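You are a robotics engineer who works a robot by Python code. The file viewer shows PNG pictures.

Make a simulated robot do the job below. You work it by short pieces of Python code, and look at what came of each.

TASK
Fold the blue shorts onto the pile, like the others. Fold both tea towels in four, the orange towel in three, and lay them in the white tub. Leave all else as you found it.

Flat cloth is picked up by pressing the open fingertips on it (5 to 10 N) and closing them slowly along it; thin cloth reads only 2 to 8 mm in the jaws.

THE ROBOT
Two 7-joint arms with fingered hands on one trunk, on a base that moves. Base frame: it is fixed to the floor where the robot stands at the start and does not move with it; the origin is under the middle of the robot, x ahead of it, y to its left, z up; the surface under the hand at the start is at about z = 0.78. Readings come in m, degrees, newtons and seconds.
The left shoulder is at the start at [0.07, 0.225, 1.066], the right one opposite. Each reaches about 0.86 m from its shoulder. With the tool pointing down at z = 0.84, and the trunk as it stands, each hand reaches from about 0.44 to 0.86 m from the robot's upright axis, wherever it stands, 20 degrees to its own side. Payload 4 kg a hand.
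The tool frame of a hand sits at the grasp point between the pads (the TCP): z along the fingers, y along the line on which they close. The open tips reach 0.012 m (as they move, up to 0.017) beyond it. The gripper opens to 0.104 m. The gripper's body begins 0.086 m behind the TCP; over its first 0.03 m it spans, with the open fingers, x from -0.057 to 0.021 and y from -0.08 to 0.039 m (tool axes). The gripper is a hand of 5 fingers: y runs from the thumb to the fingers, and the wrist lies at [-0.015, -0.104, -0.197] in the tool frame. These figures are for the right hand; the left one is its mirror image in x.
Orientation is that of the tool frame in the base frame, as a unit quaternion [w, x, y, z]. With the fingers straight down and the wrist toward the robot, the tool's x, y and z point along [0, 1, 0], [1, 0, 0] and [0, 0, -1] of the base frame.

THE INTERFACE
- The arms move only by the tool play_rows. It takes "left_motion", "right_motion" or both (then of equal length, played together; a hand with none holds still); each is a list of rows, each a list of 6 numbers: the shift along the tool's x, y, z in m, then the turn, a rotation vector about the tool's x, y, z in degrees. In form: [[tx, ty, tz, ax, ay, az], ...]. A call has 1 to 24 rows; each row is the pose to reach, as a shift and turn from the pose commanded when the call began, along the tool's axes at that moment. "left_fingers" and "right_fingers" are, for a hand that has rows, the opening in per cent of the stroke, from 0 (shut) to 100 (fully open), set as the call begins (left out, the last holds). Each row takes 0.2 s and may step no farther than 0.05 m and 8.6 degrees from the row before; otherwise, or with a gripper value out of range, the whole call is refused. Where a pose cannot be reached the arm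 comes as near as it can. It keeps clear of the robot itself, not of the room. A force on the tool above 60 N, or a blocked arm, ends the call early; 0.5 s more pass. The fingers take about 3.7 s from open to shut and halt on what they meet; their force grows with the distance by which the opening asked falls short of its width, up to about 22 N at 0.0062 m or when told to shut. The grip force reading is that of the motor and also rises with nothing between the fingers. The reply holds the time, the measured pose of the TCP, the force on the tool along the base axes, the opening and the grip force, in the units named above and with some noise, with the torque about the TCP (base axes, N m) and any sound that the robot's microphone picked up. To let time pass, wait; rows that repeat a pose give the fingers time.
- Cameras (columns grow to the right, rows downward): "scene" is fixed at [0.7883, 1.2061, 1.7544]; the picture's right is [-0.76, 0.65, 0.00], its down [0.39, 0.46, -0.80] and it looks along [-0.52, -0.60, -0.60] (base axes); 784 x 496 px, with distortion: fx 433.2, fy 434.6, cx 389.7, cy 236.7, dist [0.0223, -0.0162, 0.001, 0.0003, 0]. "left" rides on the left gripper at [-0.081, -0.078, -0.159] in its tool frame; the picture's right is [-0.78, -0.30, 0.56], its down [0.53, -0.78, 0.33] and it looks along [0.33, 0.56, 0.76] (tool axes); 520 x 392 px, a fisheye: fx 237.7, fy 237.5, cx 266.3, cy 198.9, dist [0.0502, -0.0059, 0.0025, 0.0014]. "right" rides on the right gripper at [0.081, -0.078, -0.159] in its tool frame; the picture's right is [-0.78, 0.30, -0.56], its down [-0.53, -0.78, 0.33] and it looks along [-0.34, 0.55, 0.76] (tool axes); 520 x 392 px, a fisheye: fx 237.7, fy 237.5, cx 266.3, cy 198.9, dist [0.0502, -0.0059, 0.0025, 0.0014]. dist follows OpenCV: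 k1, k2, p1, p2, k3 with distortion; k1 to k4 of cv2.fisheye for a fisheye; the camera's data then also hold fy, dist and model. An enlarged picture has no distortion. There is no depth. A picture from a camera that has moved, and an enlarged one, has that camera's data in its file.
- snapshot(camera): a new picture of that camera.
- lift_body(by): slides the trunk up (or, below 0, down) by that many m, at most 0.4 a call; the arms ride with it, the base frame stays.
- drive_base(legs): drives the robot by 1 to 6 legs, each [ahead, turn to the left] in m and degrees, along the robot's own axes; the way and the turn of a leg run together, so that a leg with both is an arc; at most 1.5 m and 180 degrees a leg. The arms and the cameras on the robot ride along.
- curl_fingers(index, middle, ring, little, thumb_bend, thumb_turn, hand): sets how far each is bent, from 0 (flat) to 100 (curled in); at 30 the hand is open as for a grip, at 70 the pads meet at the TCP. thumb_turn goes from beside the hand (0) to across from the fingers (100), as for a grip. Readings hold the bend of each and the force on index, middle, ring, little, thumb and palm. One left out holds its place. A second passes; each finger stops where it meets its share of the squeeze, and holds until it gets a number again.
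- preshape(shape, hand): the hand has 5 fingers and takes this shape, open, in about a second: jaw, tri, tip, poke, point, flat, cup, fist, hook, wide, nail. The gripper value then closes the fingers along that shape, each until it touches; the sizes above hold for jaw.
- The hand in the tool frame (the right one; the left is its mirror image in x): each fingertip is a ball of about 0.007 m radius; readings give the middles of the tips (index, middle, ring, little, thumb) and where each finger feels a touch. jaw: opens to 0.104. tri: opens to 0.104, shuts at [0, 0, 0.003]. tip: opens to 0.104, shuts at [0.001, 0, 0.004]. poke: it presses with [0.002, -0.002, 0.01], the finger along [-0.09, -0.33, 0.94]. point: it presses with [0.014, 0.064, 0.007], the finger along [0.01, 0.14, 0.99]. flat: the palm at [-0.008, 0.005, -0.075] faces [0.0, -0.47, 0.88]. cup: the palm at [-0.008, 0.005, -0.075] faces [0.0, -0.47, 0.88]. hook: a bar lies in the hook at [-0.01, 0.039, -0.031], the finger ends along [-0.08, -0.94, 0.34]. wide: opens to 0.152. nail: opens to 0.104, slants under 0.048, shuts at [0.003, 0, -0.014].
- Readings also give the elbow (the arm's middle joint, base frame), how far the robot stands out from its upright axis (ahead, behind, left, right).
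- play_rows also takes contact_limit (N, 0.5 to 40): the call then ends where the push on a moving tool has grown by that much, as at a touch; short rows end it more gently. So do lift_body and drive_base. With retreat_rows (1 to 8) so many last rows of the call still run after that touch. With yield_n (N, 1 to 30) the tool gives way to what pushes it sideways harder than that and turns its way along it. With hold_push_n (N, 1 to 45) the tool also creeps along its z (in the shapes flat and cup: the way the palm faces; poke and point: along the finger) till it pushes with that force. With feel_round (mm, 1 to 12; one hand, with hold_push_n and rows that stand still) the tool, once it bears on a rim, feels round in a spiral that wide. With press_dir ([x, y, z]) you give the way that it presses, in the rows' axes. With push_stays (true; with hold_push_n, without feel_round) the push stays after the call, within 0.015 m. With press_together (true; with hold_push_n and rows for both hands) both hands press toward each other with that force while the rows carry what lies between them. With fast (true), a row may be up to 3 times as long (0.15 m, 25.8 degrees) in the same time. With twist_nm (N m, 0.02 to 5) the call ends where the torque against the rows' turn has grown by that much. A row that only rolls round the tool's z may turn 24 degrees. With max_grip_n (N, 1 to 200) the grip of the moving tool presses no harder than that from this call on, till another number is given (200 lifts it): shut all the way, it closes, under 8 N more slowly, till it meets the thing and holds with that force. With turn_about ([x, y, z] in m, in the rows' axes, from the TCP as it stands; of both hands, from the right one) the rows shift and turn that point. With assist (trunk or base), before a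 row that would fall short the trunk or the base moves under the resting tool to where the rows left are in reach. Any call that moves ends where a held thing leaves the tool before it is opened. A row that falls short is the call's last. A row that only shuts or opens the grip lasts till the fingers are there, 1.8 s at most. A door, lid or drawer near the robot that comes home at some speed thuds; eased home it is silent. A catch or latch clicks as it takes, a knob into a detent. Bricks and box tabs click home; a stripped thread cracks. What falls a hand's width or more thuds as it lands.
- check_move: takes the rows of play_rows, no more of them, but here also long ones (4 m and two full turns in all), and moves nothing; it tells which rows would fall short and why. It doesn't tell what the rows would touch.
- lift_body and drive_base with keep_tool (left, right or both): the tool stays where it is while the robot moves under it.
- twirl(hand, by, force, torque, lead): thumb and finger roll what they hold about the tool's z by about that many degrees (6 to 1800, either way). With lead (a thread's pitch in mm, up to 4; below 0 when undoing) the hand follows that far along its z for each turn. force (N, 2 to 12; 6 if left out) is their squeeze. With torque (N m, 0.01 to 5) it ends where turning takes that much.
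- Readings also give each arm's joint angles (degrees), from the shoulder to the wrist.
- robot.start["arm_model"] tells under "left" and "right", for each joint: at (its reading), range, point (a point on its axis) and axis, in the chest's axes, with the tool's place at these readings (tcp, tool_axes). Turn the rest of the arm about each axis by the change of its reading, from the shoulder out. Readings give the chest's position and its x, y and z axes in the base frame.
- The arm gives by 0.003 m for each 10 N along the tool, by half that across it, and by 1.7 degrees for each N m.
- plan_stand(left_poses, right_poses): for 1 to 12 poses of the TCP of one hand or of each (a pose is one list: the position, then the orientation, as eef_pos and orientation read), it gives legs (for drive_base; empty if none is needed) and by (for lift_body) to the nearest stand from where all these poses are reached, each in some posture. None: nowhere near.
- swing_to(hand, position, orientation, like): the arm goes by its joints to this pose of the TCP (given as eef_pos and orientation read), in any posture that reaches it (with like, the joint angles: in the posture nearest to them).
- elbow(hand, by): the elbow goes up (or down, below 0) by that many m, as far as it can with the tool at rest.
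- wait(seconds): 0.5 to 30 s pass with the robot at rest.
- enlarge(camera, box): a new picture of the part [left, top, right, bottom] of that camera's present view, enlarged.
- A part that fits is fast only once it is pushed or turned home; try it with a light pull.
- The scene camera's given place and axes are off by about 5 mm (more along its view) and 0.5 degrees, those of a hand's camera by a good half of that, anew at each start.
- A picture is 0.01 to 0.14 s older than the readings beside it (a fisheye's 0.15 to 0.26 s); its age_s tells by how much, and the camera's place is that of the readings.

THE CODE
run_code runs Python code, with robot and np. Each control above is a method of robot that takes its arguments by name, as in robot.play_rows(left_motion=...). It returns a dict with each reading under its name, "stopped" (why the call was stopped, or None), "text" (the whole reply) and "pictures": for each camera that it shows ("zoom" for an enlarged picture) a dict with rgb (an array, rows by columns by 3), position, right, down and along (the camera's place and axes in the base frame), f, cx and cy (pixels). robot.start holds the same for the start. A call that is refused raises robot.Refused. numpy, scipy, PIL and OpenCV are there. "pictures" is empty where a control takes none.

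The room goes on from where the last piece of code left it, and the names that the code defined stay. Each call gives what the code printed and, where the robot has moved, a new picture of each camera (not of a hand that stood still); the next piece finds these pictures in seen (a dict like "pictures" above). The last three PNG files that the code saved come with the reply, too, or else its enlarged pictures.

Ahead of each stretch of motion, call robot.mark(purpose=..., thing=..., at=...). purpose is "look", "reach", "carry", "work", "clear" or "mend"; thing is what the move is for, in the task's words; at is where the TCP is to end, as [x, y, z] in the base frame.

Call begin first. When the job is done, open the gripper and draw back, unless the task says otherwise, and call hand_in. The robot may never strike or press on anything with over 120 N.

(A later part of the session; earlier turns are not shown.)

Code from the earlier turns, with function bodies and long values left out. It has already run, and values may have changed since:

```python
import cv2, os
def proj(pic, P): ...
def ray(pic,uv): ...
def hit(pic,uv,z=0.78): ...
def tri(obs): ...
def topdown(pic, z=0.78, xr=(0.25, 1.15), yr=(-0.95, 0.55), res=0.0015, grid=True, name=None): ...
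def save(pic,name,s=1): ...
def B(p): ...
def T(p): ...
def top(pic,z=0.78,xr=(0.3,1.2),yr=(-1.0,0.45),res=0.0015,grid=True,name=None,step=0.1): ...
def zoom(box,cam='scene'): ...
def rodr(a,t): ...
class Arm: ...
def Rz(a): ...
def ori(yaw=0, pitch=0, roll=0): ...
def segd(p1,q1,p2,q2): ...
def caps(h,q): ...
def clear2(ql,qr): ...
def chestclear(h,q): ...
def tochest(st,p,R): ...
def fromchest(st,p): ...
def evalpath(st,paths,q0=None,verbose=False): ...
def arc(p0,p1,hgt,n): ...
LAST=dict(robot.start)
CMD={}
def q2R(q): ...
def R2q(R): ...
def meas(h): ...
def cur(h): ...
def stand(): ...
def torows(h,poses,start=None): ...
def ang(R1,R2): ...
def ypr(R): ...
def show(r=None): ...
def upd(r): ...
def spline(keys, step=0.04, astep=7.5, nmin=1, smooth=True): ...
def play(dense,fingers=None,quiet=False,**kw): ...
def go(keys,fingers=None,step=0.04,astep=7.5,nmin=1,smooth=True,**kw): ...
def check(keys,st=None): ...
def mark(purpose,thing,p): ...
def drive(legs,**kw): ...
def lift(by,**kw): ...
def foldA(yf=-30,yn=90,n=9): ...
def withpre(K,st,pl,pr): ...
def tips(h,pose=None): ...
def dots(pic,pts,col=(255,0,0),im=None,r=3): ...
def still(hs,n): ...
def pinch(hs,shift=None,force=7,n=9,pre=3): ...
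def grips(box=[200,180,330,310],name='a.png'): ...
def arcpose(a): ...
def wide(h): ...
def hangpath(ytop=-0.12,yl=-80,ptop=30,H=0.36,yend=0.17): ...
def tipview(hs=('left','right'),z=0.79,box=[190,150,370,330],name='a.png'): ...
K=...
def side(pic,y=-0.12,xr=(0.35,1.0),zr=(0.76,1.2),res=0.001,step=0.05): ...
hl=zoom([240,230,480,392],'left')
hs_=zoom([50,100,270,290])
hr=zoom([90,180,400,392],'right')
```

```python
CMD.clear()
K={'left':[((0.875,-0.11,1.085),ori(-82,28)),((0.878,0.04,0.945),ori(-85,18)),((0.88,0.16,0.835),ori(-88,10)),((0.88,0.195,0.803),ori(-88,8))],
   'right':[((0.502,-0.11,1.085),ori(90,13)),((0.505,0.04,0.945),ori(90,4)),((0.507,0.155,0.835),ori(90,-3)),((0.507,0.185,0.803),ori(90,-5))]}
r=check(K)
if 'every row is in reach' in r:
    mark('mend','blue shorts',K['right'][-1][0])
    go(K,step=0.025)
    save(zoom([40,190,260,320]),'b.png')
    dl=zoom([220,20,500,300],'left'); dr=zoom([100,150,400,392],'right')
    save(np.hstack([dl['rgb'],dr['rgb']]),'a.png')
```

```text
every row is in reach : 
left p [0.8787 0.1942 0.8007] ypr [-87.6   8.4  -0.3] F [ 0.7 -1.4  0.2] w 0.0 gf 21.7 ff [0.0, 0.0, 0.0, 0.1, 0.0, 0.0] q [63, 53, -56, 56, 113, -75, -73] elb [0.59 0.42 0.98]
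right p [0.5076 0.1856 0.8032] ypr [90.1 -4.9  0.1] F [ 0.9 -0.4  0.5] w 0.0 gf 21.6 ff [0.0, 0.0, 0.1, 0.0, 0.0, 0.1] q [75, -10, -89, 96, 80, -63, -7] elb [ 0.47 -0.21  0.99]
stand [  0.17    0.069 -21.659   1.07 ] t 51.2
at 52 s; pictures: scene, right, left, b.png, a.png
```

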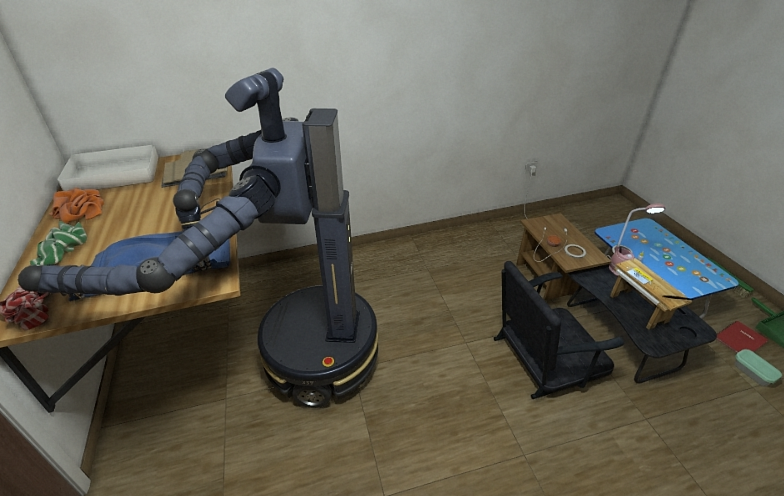

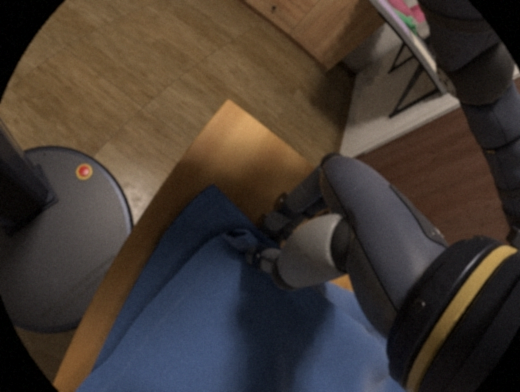

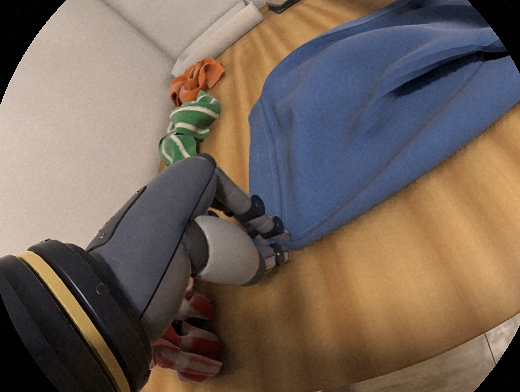

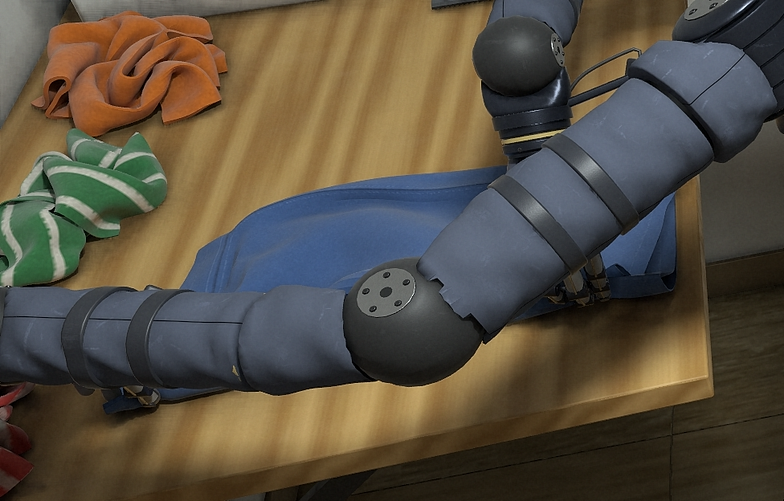

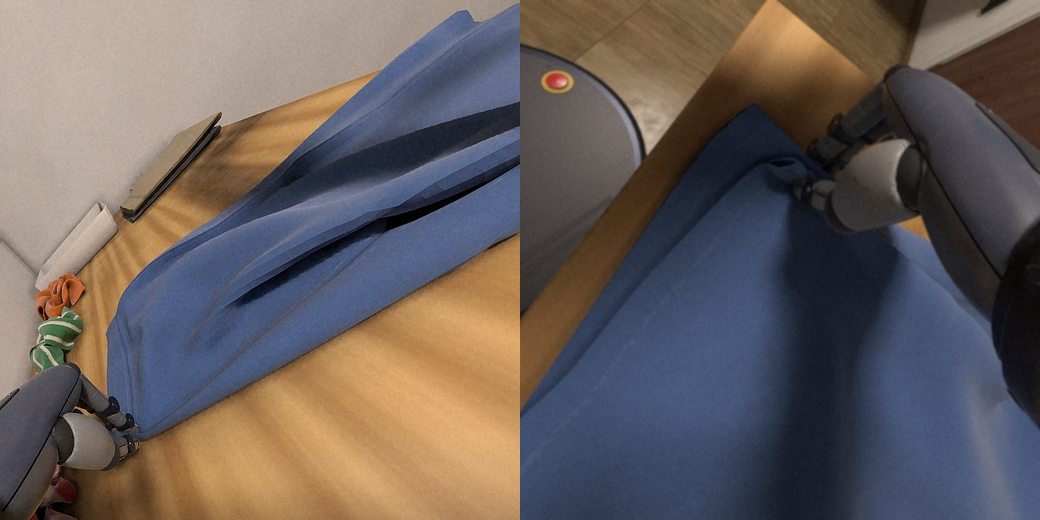

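```python
def zpath(yl=-0.445,dy=0.14,yawr=0):
    X=[(0.65,1.27,45),(0.54,1.15,45),(0.43,1.045,40),(0.56,0.95,25),(0.655,0.84,8)]
    return {'left':[((x,yl,z),ori(-88,8,a)) for x,z,a in X],'right':[((x,yl-dy,z),ori(yawr,a)) for x,z,a in X]}
res=[]
for st in [(x,y,hd,z) for x in (0.1,0.18,0.26) for y in (-0.05,-0.15,-0.25) for hd in (-30,-45,-60,-72) for z in (1.07,1.2)]:
    r=evalpath(st,zpath())
    if r['err']<0.003: res.append((st,{k:float(v) for k,v in r.items()}))
for r in sorted(res,key=lambda r:-min(r[-1]['arms'],r[-1]['chest'],r[-1]['elb_y']+0.70))[:20]: print(r)
pr,Rr=cur('right')
mark('reach','blue shorts',(0.72,0.0,0.90))
play(still(('right',),3),fingers={'right':35},quiet=True)
go({'right':[(pr+[0,0,0.05],Rr),((0.62,0.04,0.92),ori(40,5)),((0.76,0.0,0.91),ori(0,10))]},fingers={'right':70},step=0.04)
vr=zoom([120,60,380,320],'right'); save(vr,'a.png')
save(top(vr,z=0.79,xr=(0.6,1.0),yr=(-0.2,0.3),res=0.0007,step=0.05),'b.png')
```

```text
((0.1, -0.05, -45, 1.07), {'err': 0.0001, 'arms': 0.06, 'chest': 0.048, 'margin': 19.0, 'elb_y': -0.57, 'elb_z': 0.97})
((0.18, -0.05, -45, 1.2), {'err': 0.0002, 'arms': 0.06, 'chest': 0.048, 'margin': 13.0, 'elb_y': -0.58, 'elb_z': 1.06})
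((0.1, -0.05, -30, 1.2), {'err': 0.0002, 'arms': 0.06, 'chest': 0.043, 'margin': 17.0, 'elb_y': -0.61, 'elb_z': 1.07})
((0.18, -0.05, -45, 1.07), {'err': 0.0002, 'arms': 0.06, 'chest': 0.041, 'margin': 16.0, 'elb_y': -0.59, 'elb_z': 0.98})
((0.26, -0.05, -60, 1.2), {'err': 0.0002, 'arms': 0.06, 'chest': 0.039, 'margin': 5.0, 'elb_y': -0.55, 'elb_z': 1.05})
((0.26, -0.05, -60, 1.07), {'err': 0.0002, 'arms': 0.06, 'chest': 0.034, 'margin': 6.0, 'elb_y': -0.55, 'elb_z': 0.97})
((0.18, -0.05, -60, 1.07), {'err': 0.0002, 'arms': 0.06, 'chest': 0.032, 'margin': 8.0, 'elb_y': -0.54, 'elb_z': 0.96})
((0.1, -0.05, -30, 1.07), {'err': 0.0002, 'arms': 0.06, 'chest': 0.031, 'margin': 17.0, 'elb_y': -0.61, 'elb_z': 0.98})
((0.26, -0.05, -72, 1.07), {'err': 0.0002, 'arms': 0.06, 'chest': 0.027, 'margin': 3.0, 'elb_y': -0.51, 'elb_z': 0.95})
((0.18, -0.05, -30, 1.2), {'err': 0.0001, 'arms': 0.06, 'chest': 0.024, 'margin': 6.0, 'elb_y': -0.61, 'elb_z': 1.05})
((0.26, -0.05, -45, 1.2), {'err': 0.0002, 'arms': 0.06, 'chest': 0.02, 'margin': 2.0, 'elb_y': -0.59, 'elb_z': 1.07})
((0.1, -0.15, -45, 1.07), {'err': 0.0002, 'arms': 0.06, 'chest': 0.06, 'margin': 14.0, 'elb_y': -0.68, 'elb_z': 1.0})
((0.1, -0.15, -45, 1.2), {'err': 0.0002, 'arms': 0.06, 'chest': 0.045, 'margin': 9.0, 'elb_y': -0.68, 'elb_z': 1.07})
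((0.18, -0.15, -60, 1.07), {'err': 0.0029, 'arms': 0.06, 'chest': 0.016, 'margin': 1.0, 'elb_y': -0.65, 'elb_z': 0.99})
((0.18, -0.15, -45, 1.2), {'err': 0.0002, 'arms': 0.06, 'chest': 0.015, 'margin': 8.0, 'elb_y': -0.68, 'elb_z': 1.05})
((0.18, -0.15, -60, 1.2), {'err': 0.0002, 'arms': 0.06, 'chest': 0.015, 'margin': 1.0, 'elb_y': -0.64, 'elb_z': 1.07})
((0.18, -0.05, -30, 1.07), {'err': 0.0002, 'arms': 0.06, 'chest': 0.014, 'margin': 8.0, 'elb_y': -0.6, 'elb_z': 0.98})
((0.18, -0.15, -45, 1.07), {'err': 0.0002, 'arms': 0.06, 'chest': 0.016, 'margin': 11.0, 'elb_y': -0.69, 'elb_z': 0.97})
((0.26, -0.05, -45, 1.07), {'err': 0.0002, 'arms': 0.06, 'chest': 0.009, 'margin': 10.0, 'elb_y': -0.58, 'elb_z': 0.96})
((0.26, -0.05, -72, 1.2), {'err': 0.0016, 'arms': 0.06, 'chest': 0.008, 'margin': 1.0, 'elb_y': -0.5, 'elb_z': 1.04})
left p [0.8792 0.194  0.801 ] ypr [-87.6   8.3  -0.3] F [ 2.3 -1.  -0.8] w 0.0 gf 21.8 ff [0.0, 0.0, 0.0, 0.1, 0.0, 0.1] q [64, 53, -57, 56, 114, -74, -73] elb [0.59 0.42 0.99]
right p [ 0.7605 -0.0007  0.9099] ypr [-0.3 10.  -0.2] F [ 0.7 -0.9 -0.3] w 0.0721 gf 0.0 ff [0.0, 0.1, 0.0, 0.1, 0.0, 0.0] q [90, 2, -88, 86, 47, -72, 69] elb [ 0.46 -0.28  1.08]
stand [  0.17    0.069 -21.659   1.071] t 56.8
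at 57 s; pictures: scene, right, a.png, b.png
```

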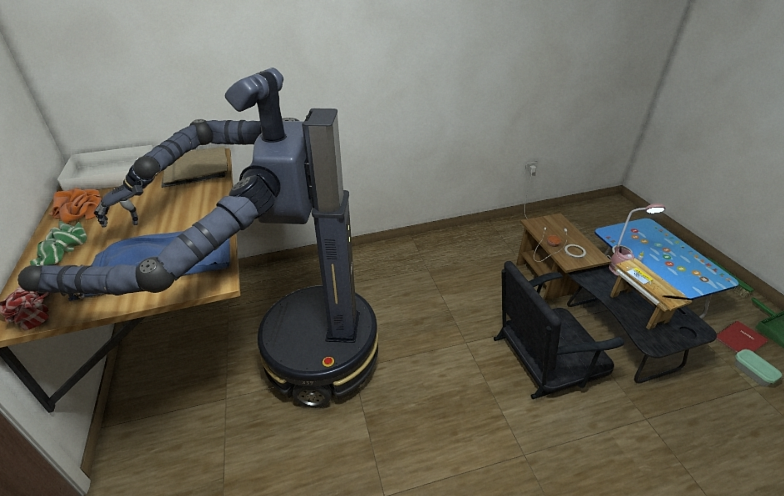

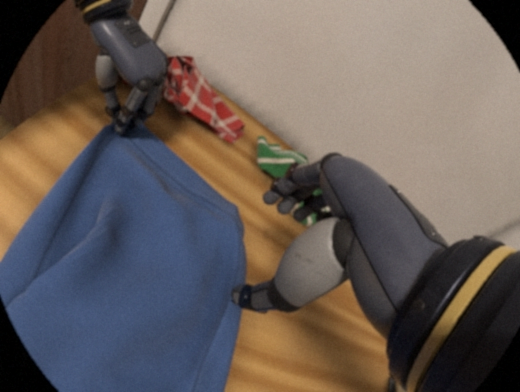

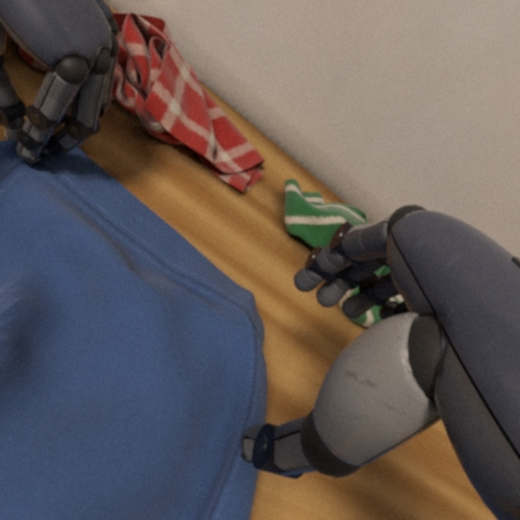

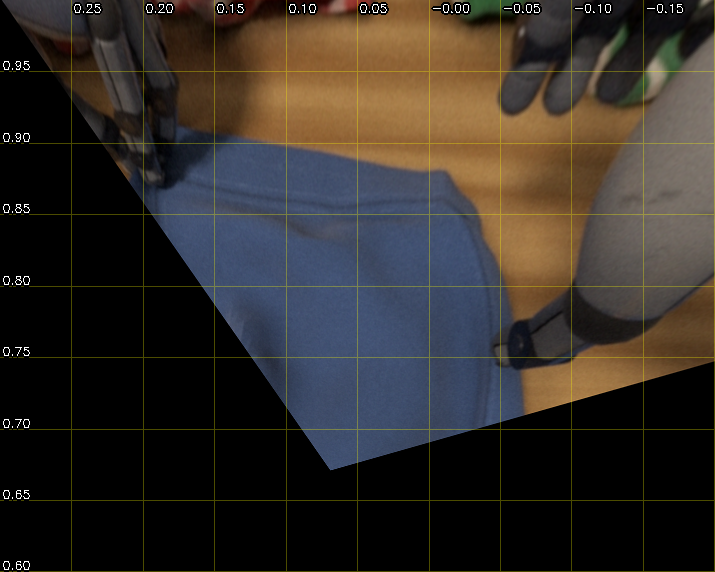

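```python
save(zoom([80,225,150,275]),'a.png')
e1=zoom([200,170,290,260],'right'); e2=zoom([230,60,330,160],'left')
save(np.hstack([e1['rgb'],e2['rgb']]),'b.png')
vr2=zoom([0,150,260,392],'right'); save(top(vr2,z=0.79,xr=(0.38,1.0),yr=(-0.2,0.3),res=0.001,step=0.05),'c.png')
```

```text
at 57 s; pictures: a.png, b.png, c.png
```

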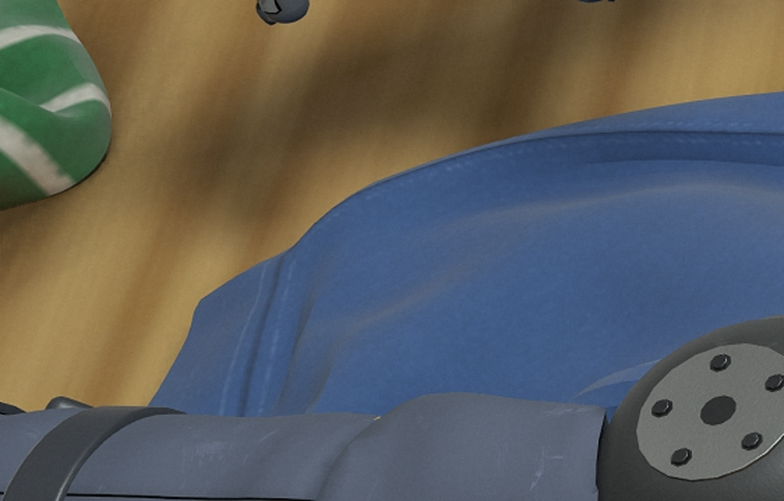

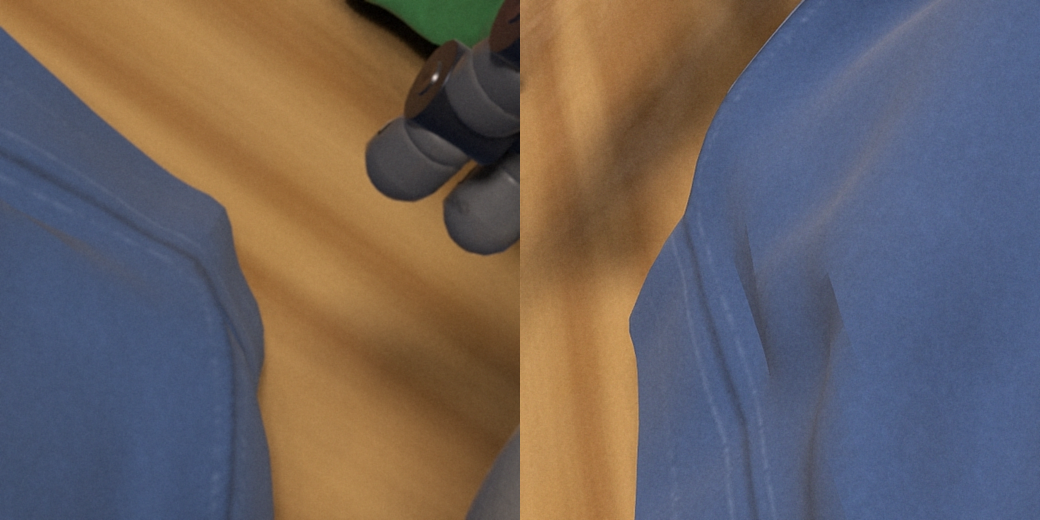

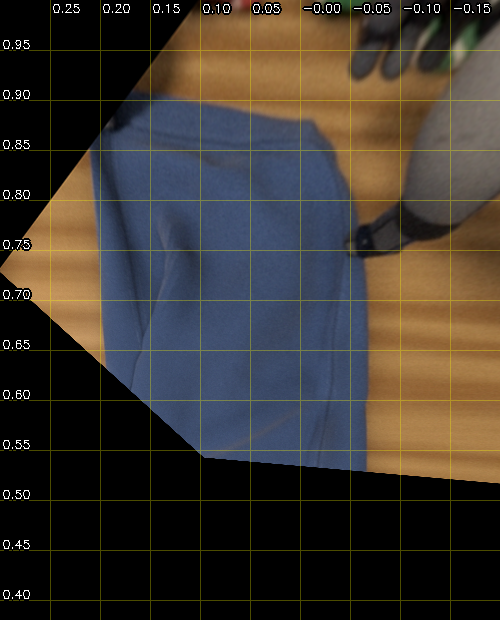

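```python
pR=np.array([0.860,0.035,0.825]); RR=ori(-5,-3)
mark('reach','blue shorts',pR)
drive([[0.06,0]],keep_tool='left')
go({'right':[(pR+[0,0,0.03],RR),(pR,RR)]},fingers={'right':58},step=0.03)
zz=tipview(('right',),z=0.787,box=[170,140,350,320])
save(zoom([60,215,160,305]),'b.png')
```

```text
left p [0.8798 0.1943 0.8021] ypr [-87.6   8.3  -0.2] F [ 1.2 -2.7 -1.3] w 0.0 gf 22.2 ff [0.0, 0.1, 0.0, 0.1, 0.1, 0.1] q [55, 65, -55, 75, 117, -69, -69] elb [0.61 0.45 0.99]
right p [ 0.8158 -0.0227  0.9106] ypr [-0.1 10.1 -0.2] F [ 1.2 -0.7 -1.3] w 0.0721 gf 0.2 ff [0.0, 0.0, 0.1, 0.0, 0.0, 0.1] q [90, 2, -88, 86, 47, -72, 69] elb [ 0.52 -0.3   1.08]
stand [  0.226   0.047 -21.659   1.071] t 58.7
left p [0.8802 0.1937 0.8014] ypr [-87.6   8.3  -0.2] F [-0.  -2.4  1.2] w 0.0 gf 21.9 ff [0.0, 0.0, 0.0, 0.0, 0.1, 0.0] q [55, 65, -55, 75, 117, -69, -69] elb [0.61 0.45 0.99]
right p [0.8605 0.0349 0.824 ] ypr [-4.8 -3.1  0. ] F [-0.6 -0.7  0.1] w 0.0598 gf 0.0 ff [0.0, 0.0, 0.0, 0.0, 0.0, 0.0] q [84, -19, -89, 49, 56, -68, 57] elb [ 0.54 -0.18  1.04]
stand [  0.226   0.046 -21.663   1.071] t 60.3
at 61 s; pictures: scene, right, a.png, b.png
```

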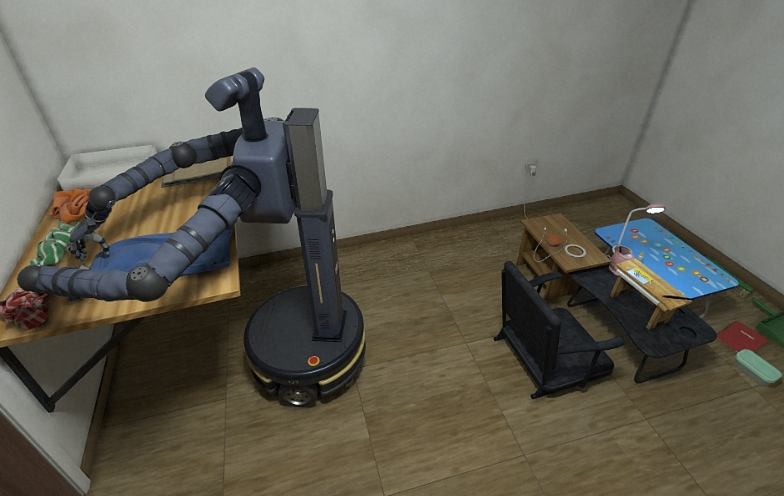

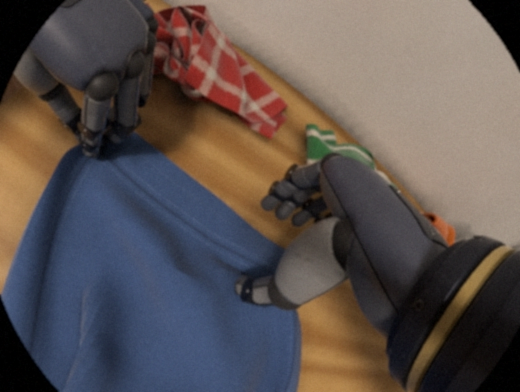

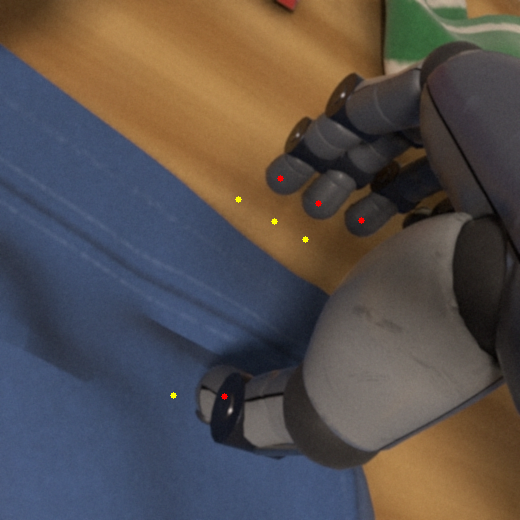

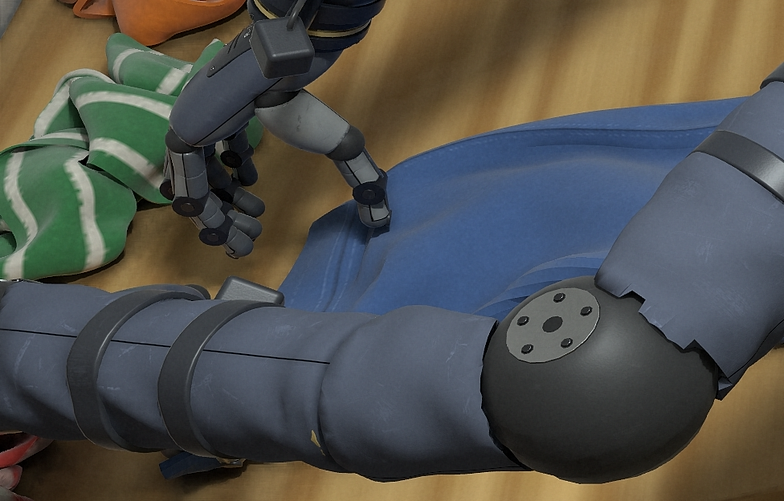

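```python
CMD.clear()
pR=np.array([0.850,0.044,0.80]); RR=ori(-5,-3)
mark('work','blue shorts',pR)
go({'right':[(pR+[0,0,0.012],RR),(pR,RR)]},fingers={'right':78},step=0.006,quiet=True)
r=pinch(('right',),{'right':-0.008},force=7,n=16,pre=4)
print(LAST['right_fingertips'])
save(zoom([170,140,350,320],'right'),'a.png')
save(zoom([60,215,160,305]),'b.png')
```

```text
left p [0.88   0.1939 0.8018] ypr [-87.6   8.3  -0.2] F [ 0.  -2.7  0.9] w 0.0 gf 22.0 ff [0.0, 0.1, 0.1, 0.0, 0.1, 0.1] q [55, 65, -55, 75, 117, -69, -69] elb [0.61 0.45 0.99]
right p [0.8494 0.0441 0.7959] ypr [-5.2 -3.   0.1] F [0.  0.2 3.1] w 0.0843 gf 6.9 ff [0.0, 0.0, 0.1, 0.1, 0.1, 0.0] q [81, -19, -91, 51, 53, -67, 61] elb [ 0.53 -0.18  1.02]
stand [  0.226   0.046 -21.659   1.071] t 64.0
left p [0.88   0.1938 0.8019] ypr [-87.7   8.3  -0.2] F [-0.  -2.9  0.5] w 0.0 gf 21.8 ff [0.1, 0.0, 0.1, 0.0, 0.1, 0.0] q [55, 65, -55, 75, 117, -69, -69] elb [0.61 0.45 0.99]
right p [0.8431 0.0446 0.7942] ypr [-5.2 -2.7  0.2] F [ 1.9 -1.3  6.4] w 0.0048 gf 22.1 ff [0.0, 0.1, 0.0, 0.1, 0.0, 0.0] q [80, -18, -91, 54, 52, -68, 63] elb [ 0.54 -0.19  1.02]
stand [  0.226   0.046 -21.663   1.071] t 68.6
[[0.0081, 0.0117, 0.0039], [-0.0104, 0.0093, 0.0046], [-0.0284, 0.0041, 0.0004], [-0.0425, 0.0052, -0.0124], [0.0033, -0.0021, -0.0005]]
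at 69 s; pictures: scene, right, a.png, b.png
```

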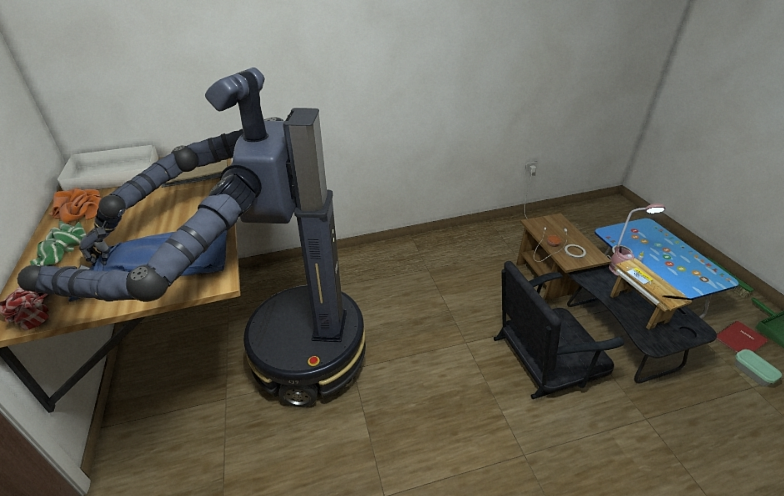

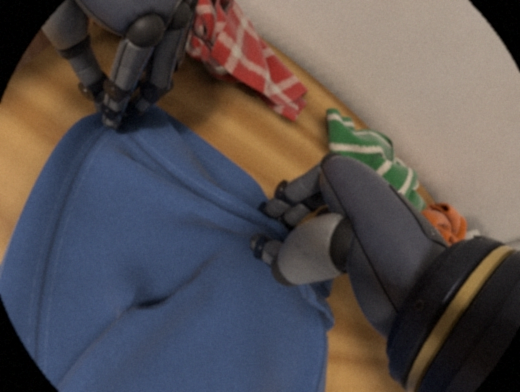

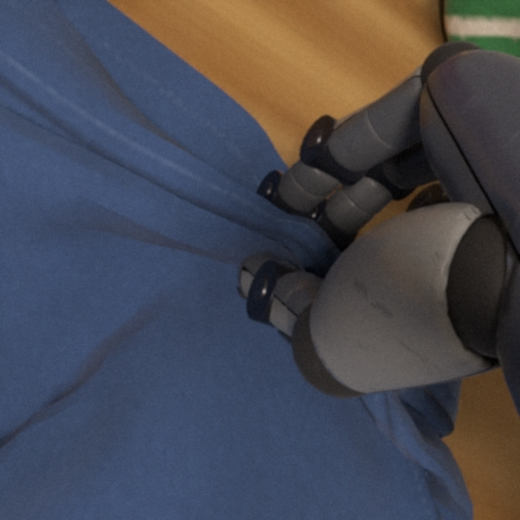

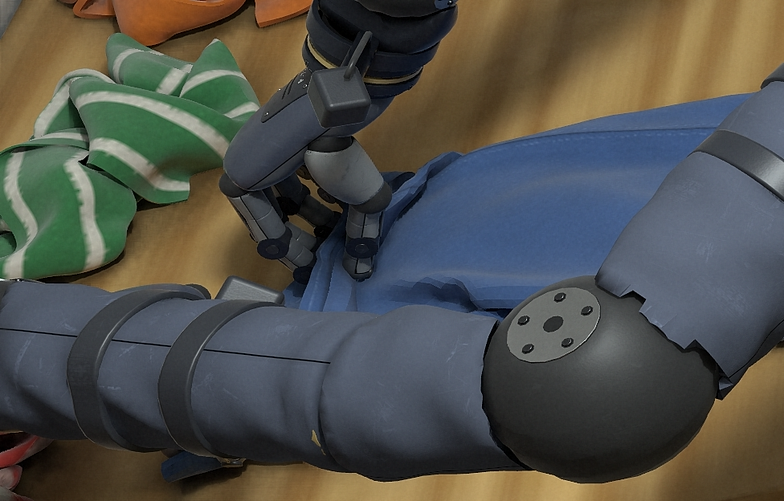

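```python
def zpath(yl=-0.445,dy=0.148,yawr=-5,dg=0.04):
    X=[(0.65,1.28,45),(0.54,1.16,45),(0.43,1.055,40),(0.56,0.96,25),(0.655,0.845,8)]
    return {'left':[((x,yl,z),ori(-88,8,a)) for x,z,a in X],'right':[((x-dg*b,yl-dy,z-dg*(1-b)),ori(yawr,a)) for (x,z,a),b in zip(X,(0,0,0,0.5,1))]}
for st in [(0.274,0.003,-62,1.07),(0.28,-0.02,-68,1.07),(0.27,0.01,-55,1.07)]: print(st,evalpath(st,zpath()))
CMD.clear()
K={'left':[((0.865,0.185,0.90),ori(-88,8,12)),((0.78,0.13,1.12),ori(-88,8,35)),((0.68,0.06,1.31),ori(-88,8,48))],
   'right':[((0.832,0.036,0.88),ori(-5,10)),((0.765,-0.019,1.085),ori(-5,30)),((0.68,-0.089,1.27),ori(-5,42))]}
r=check(K)
if 'every row is in reach' in r:
    mark('carry','blue shorts',(0.655,-0.445,0.845))
    go(K,step=0.03)
    save(zoom([40,60,280,300]),'b.png')
    hl=zoom([200,150,520,392],'left'); hr=zoom([60,150,380,392],'right')
    save(np.hstack([hl['rgb'],hr['rgb']]),'a.png')
```

```text
(0.274, 0.003, -62, 1.07) {'err': np.float64(0.0002), 'arms': np.float64(0.057), 'chest': np.float64(0.032), 'margin': np.float64(7.0), 'elb_y': np.float64(-0.49), 'elb_z': np.float64(0.96)}
(0.28, -0.02, -68, 1.07) {'err': np.float64(0.0002), 'arms': np.float64(0.057), 'chest': np.float64(0.038), 'margin': np.float64(5.0), 'elb_y': np.float64(-0.5), 'elb_z': np.float64(0.96)}
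(0.27, 0.01, -55, 1.07) {'err': np.float64(0.0002), 'arms': np.float64(0.057), 'chest': np.float64(0.02), 'margin': np.float64(12.0), 'elb_y': np.float64(-0.5), 'elb_z': np.float64(0.97)}
every row is in reach : 
left p [0.6797 0.0588 1.3098] ypr [-87.9   7.9  47.6] F [ 5.1  1.2 -0.9] w 0.0 gf 21.9 ff [0.0, 0.0, 0.0, 0.1, 0.0, 0.1] q [120, 44, -43, 109, 88, -101, -10] elb [0.65 0.35 1.21]
right p [ 0.6795 -0.0882  1.2681] ypr [-4.8 41.8 -0.1] F [ 0.8 -0.9  0.1] w 0.0044 gf 22.2 ff [0.0, 0.0, 0.0, 0.0, 0.0, 0.0] q [120, 19, -64, 112, 52, -93, 72] elb [ 0.43 -0.37  1.24]
stand [  0.226   0.046 -21.663   1.071] t 72.9
at 74 s; pictures: scene, right, left, b.png, a.png
```

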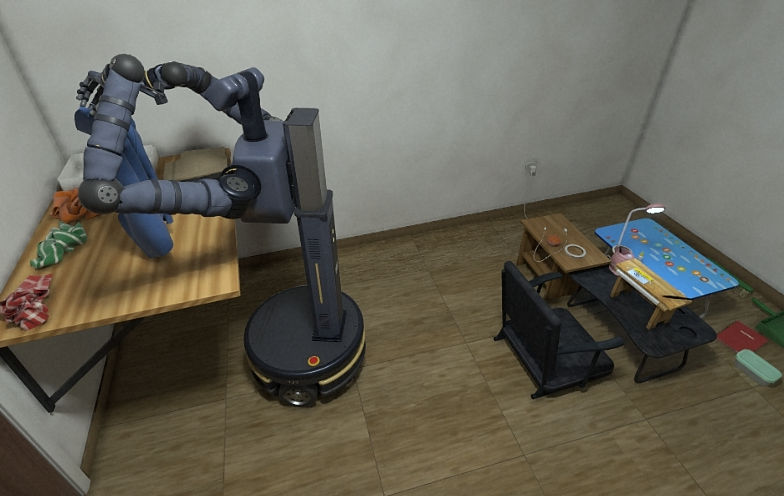

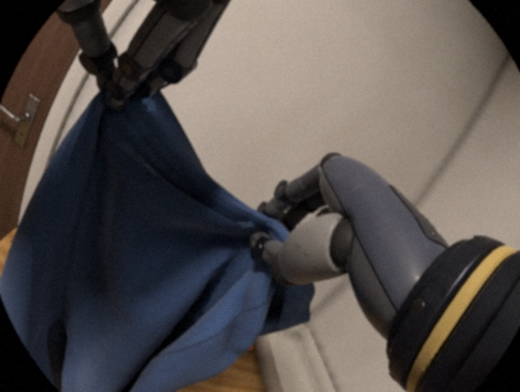

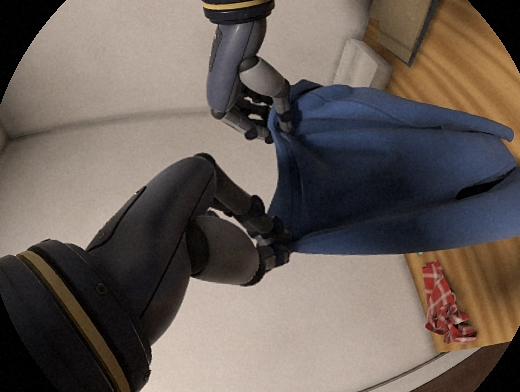

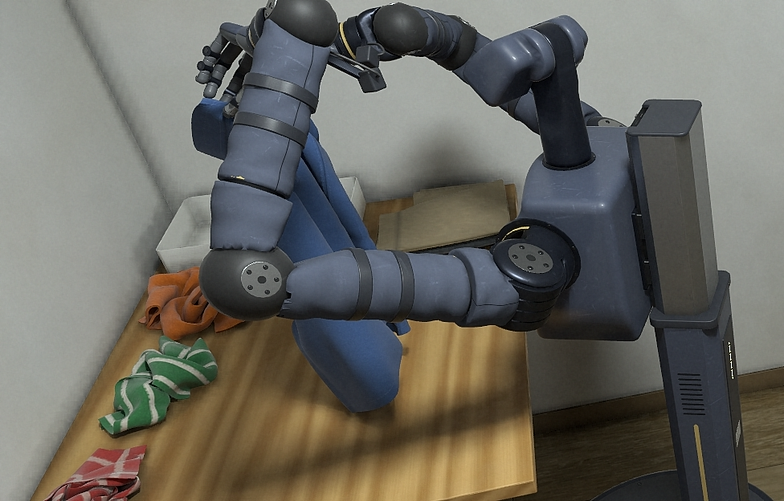

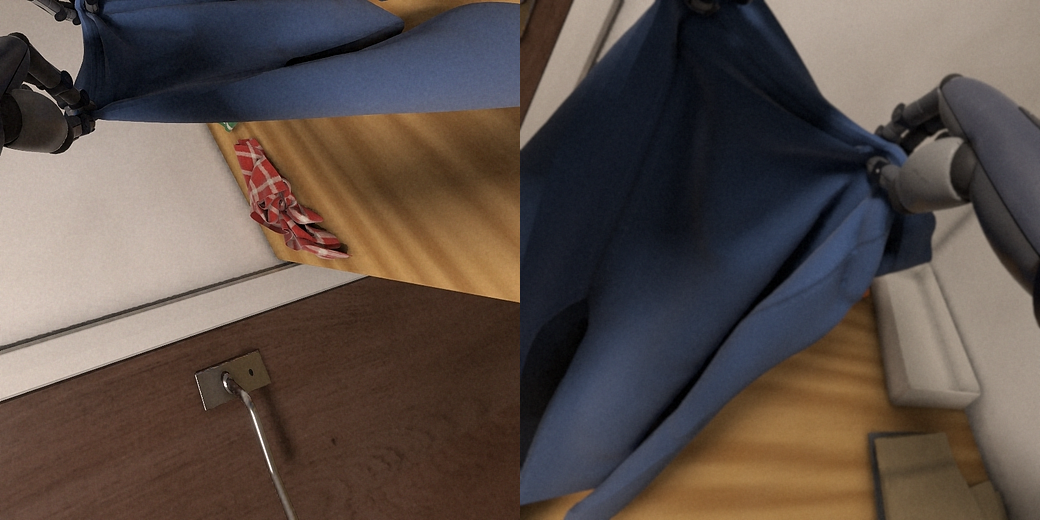

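```python
hl=zoom([260,40,520,330],'left'); save(hl,'a.png',1.7)
hr=zoom([0,100,330,392],'right'); save(hr,'c.png',1.7)
save(zoom([70,90,200,270]),'b.png')
```

```text
at 77 s; pictures: a.png, c.png, b.png
```

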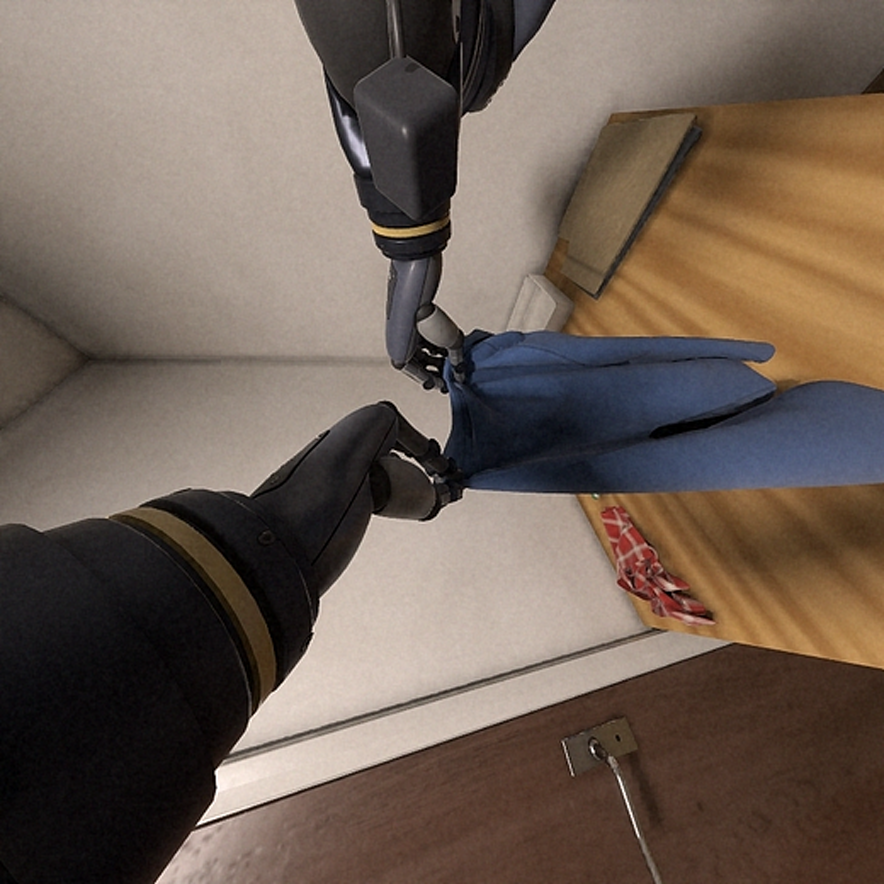

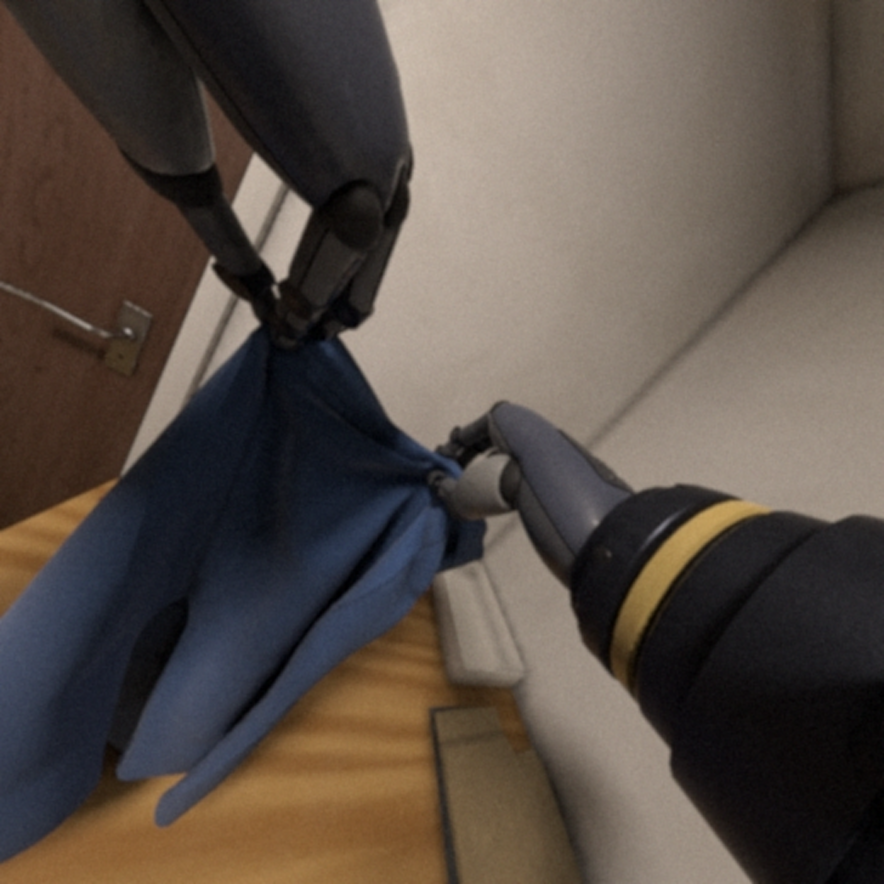

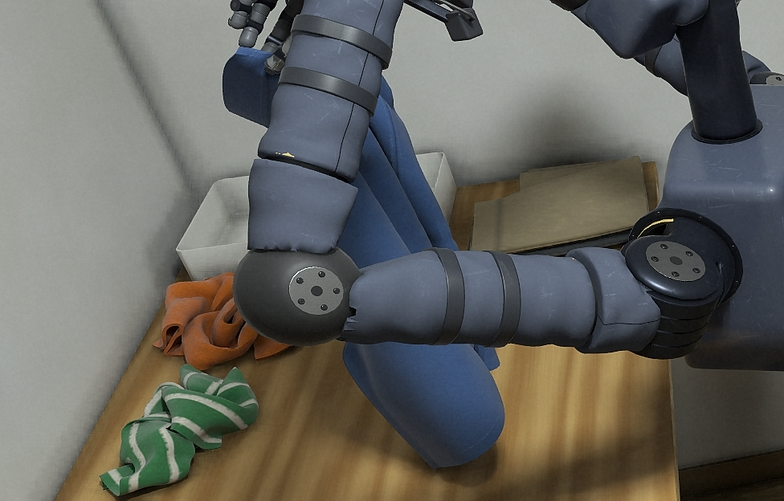

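```python
CMD.clear()
pr,Rr=cur('right'); pl,Rl=cur('left')
K={'left':[((0.69,0.055,1.33),ori(-88,4,55)),((0.72,0.04,1.36),ori(-90,0,62)),((0.74,0.03,1.38),ori(-90,0,65))],
   'right':[(pr+[-0.04,-0.07,0.0],ori(5,38)),((0.58,-0.17,1.12),ori(50,25,-15)),((0.57,-0.08,1.00),ori(85,5,-40))]}
print(K['right'][-1][1])
r=check(K)
if 'every row is in reach' in r:
    mark('mend','blue shorts',K['right'][-1][0])
    play(still(('right',),4),fingers={'right':90},quiet=True)
    go(K,step=0.04)
    save(zoom([50,40,220,280]),'b.png')
    hl=zoom([280,60,500,300],'left'); hr=zoom([130,30,400,330],'right')
    save(np.hstack([hl['rgb'],hr['rgb']]),'a.png')
```

```text
[[-0.7582  0.0868  0.6462]
 [ 0.1226  0.9924  0.0105]
 [-0.6403  0.0872 -0.7631]]
every row is in reach : 
left p [0.7398 0.0297 1.3815] ypr [-89.8  -0.3  65.3] F [4.1 1.9 0.5] w 0.0 gf 21.7 ff [0.1, 0.0, 0.0, 0.1, 0.0, 0.0] q [125, 36, -50, 96, 74, -96, -33] elb [0.65 0.31 1.24]
right p [ 0.5701 -0.0798  0.9992] ypr [ 84.7   4.7 -40.1] F [ 0.7 -1.7  0.6] w 0.0942 gf 0.1 ff [0.0, 0.1, 0.0, 0.0, 0.0, 0.0] q [82, 40, -61, 142, 73, -63, -14] elb [ 0.38 -0.47  1.04]
stand [  0.226   0.046 -21.659   1.071] t 82.5
at 83 s; pictures: scene, right, left, b.png, a.png
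```

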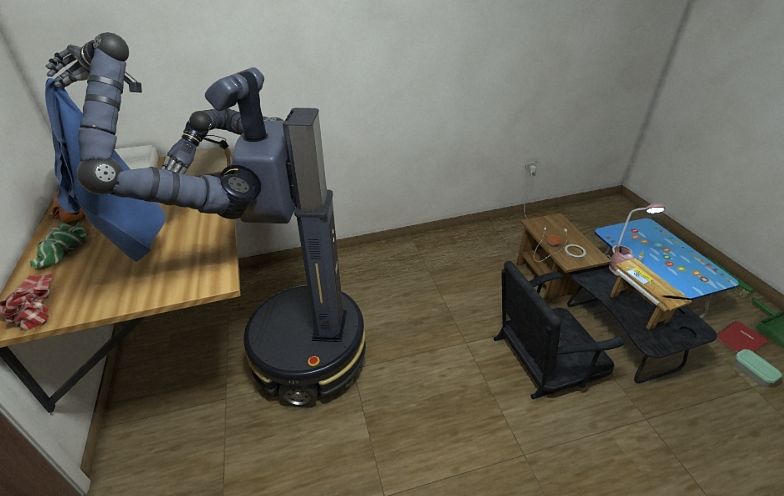

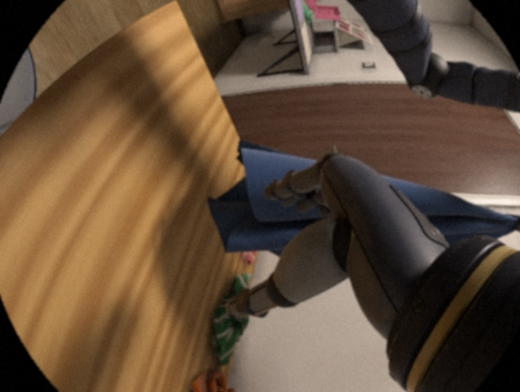

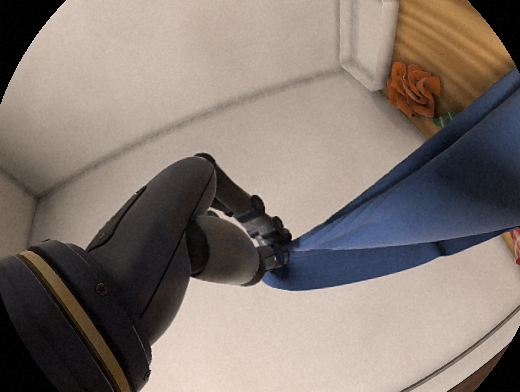

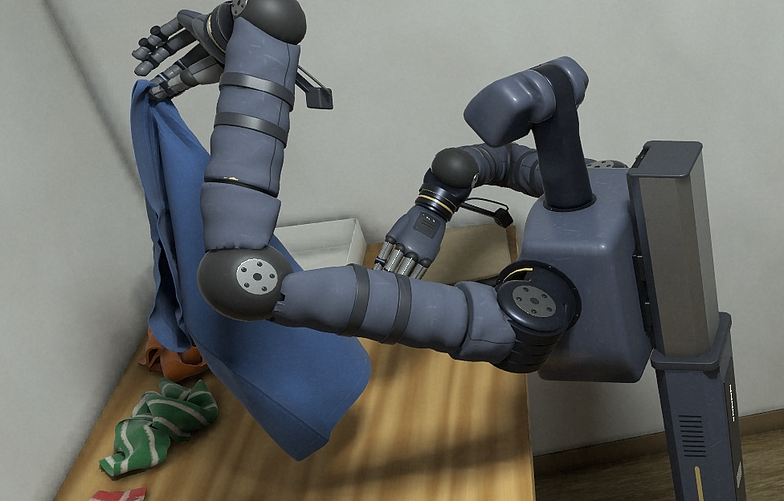

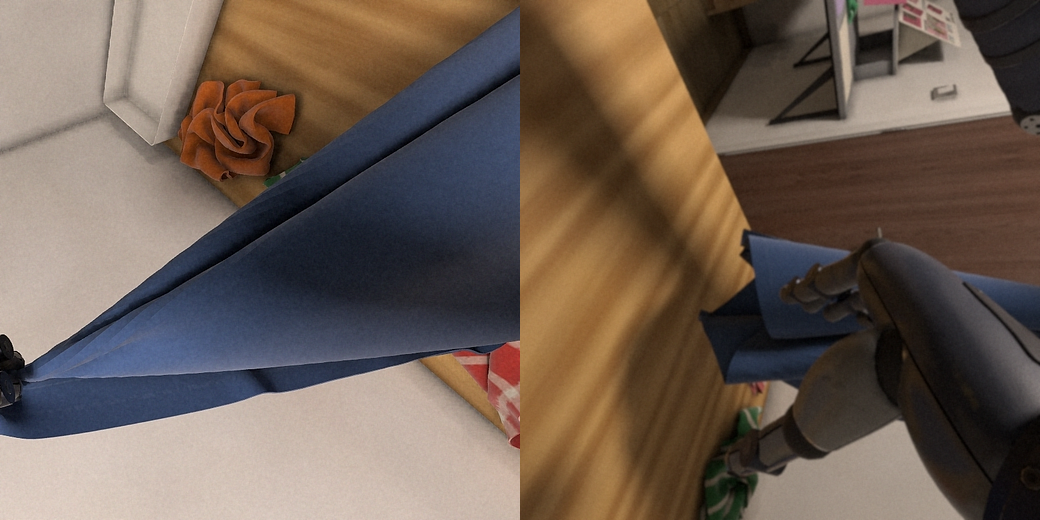

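```python
hs_=zoom([50,130,190,270]); save(hs_,'a.png')
hr=zoom([190,120,330,270],'right'); hl=zoom([440,20,520,260],'left')
save(np.hstack([hr['rgb'],hl['rgb']]),'b.png')
hl2=zoom([330,0,520,392],'left'); save(hl2,'c.png',1.7)
```

```text
at 87 s; pictures: a.png, b.png, c.png
```

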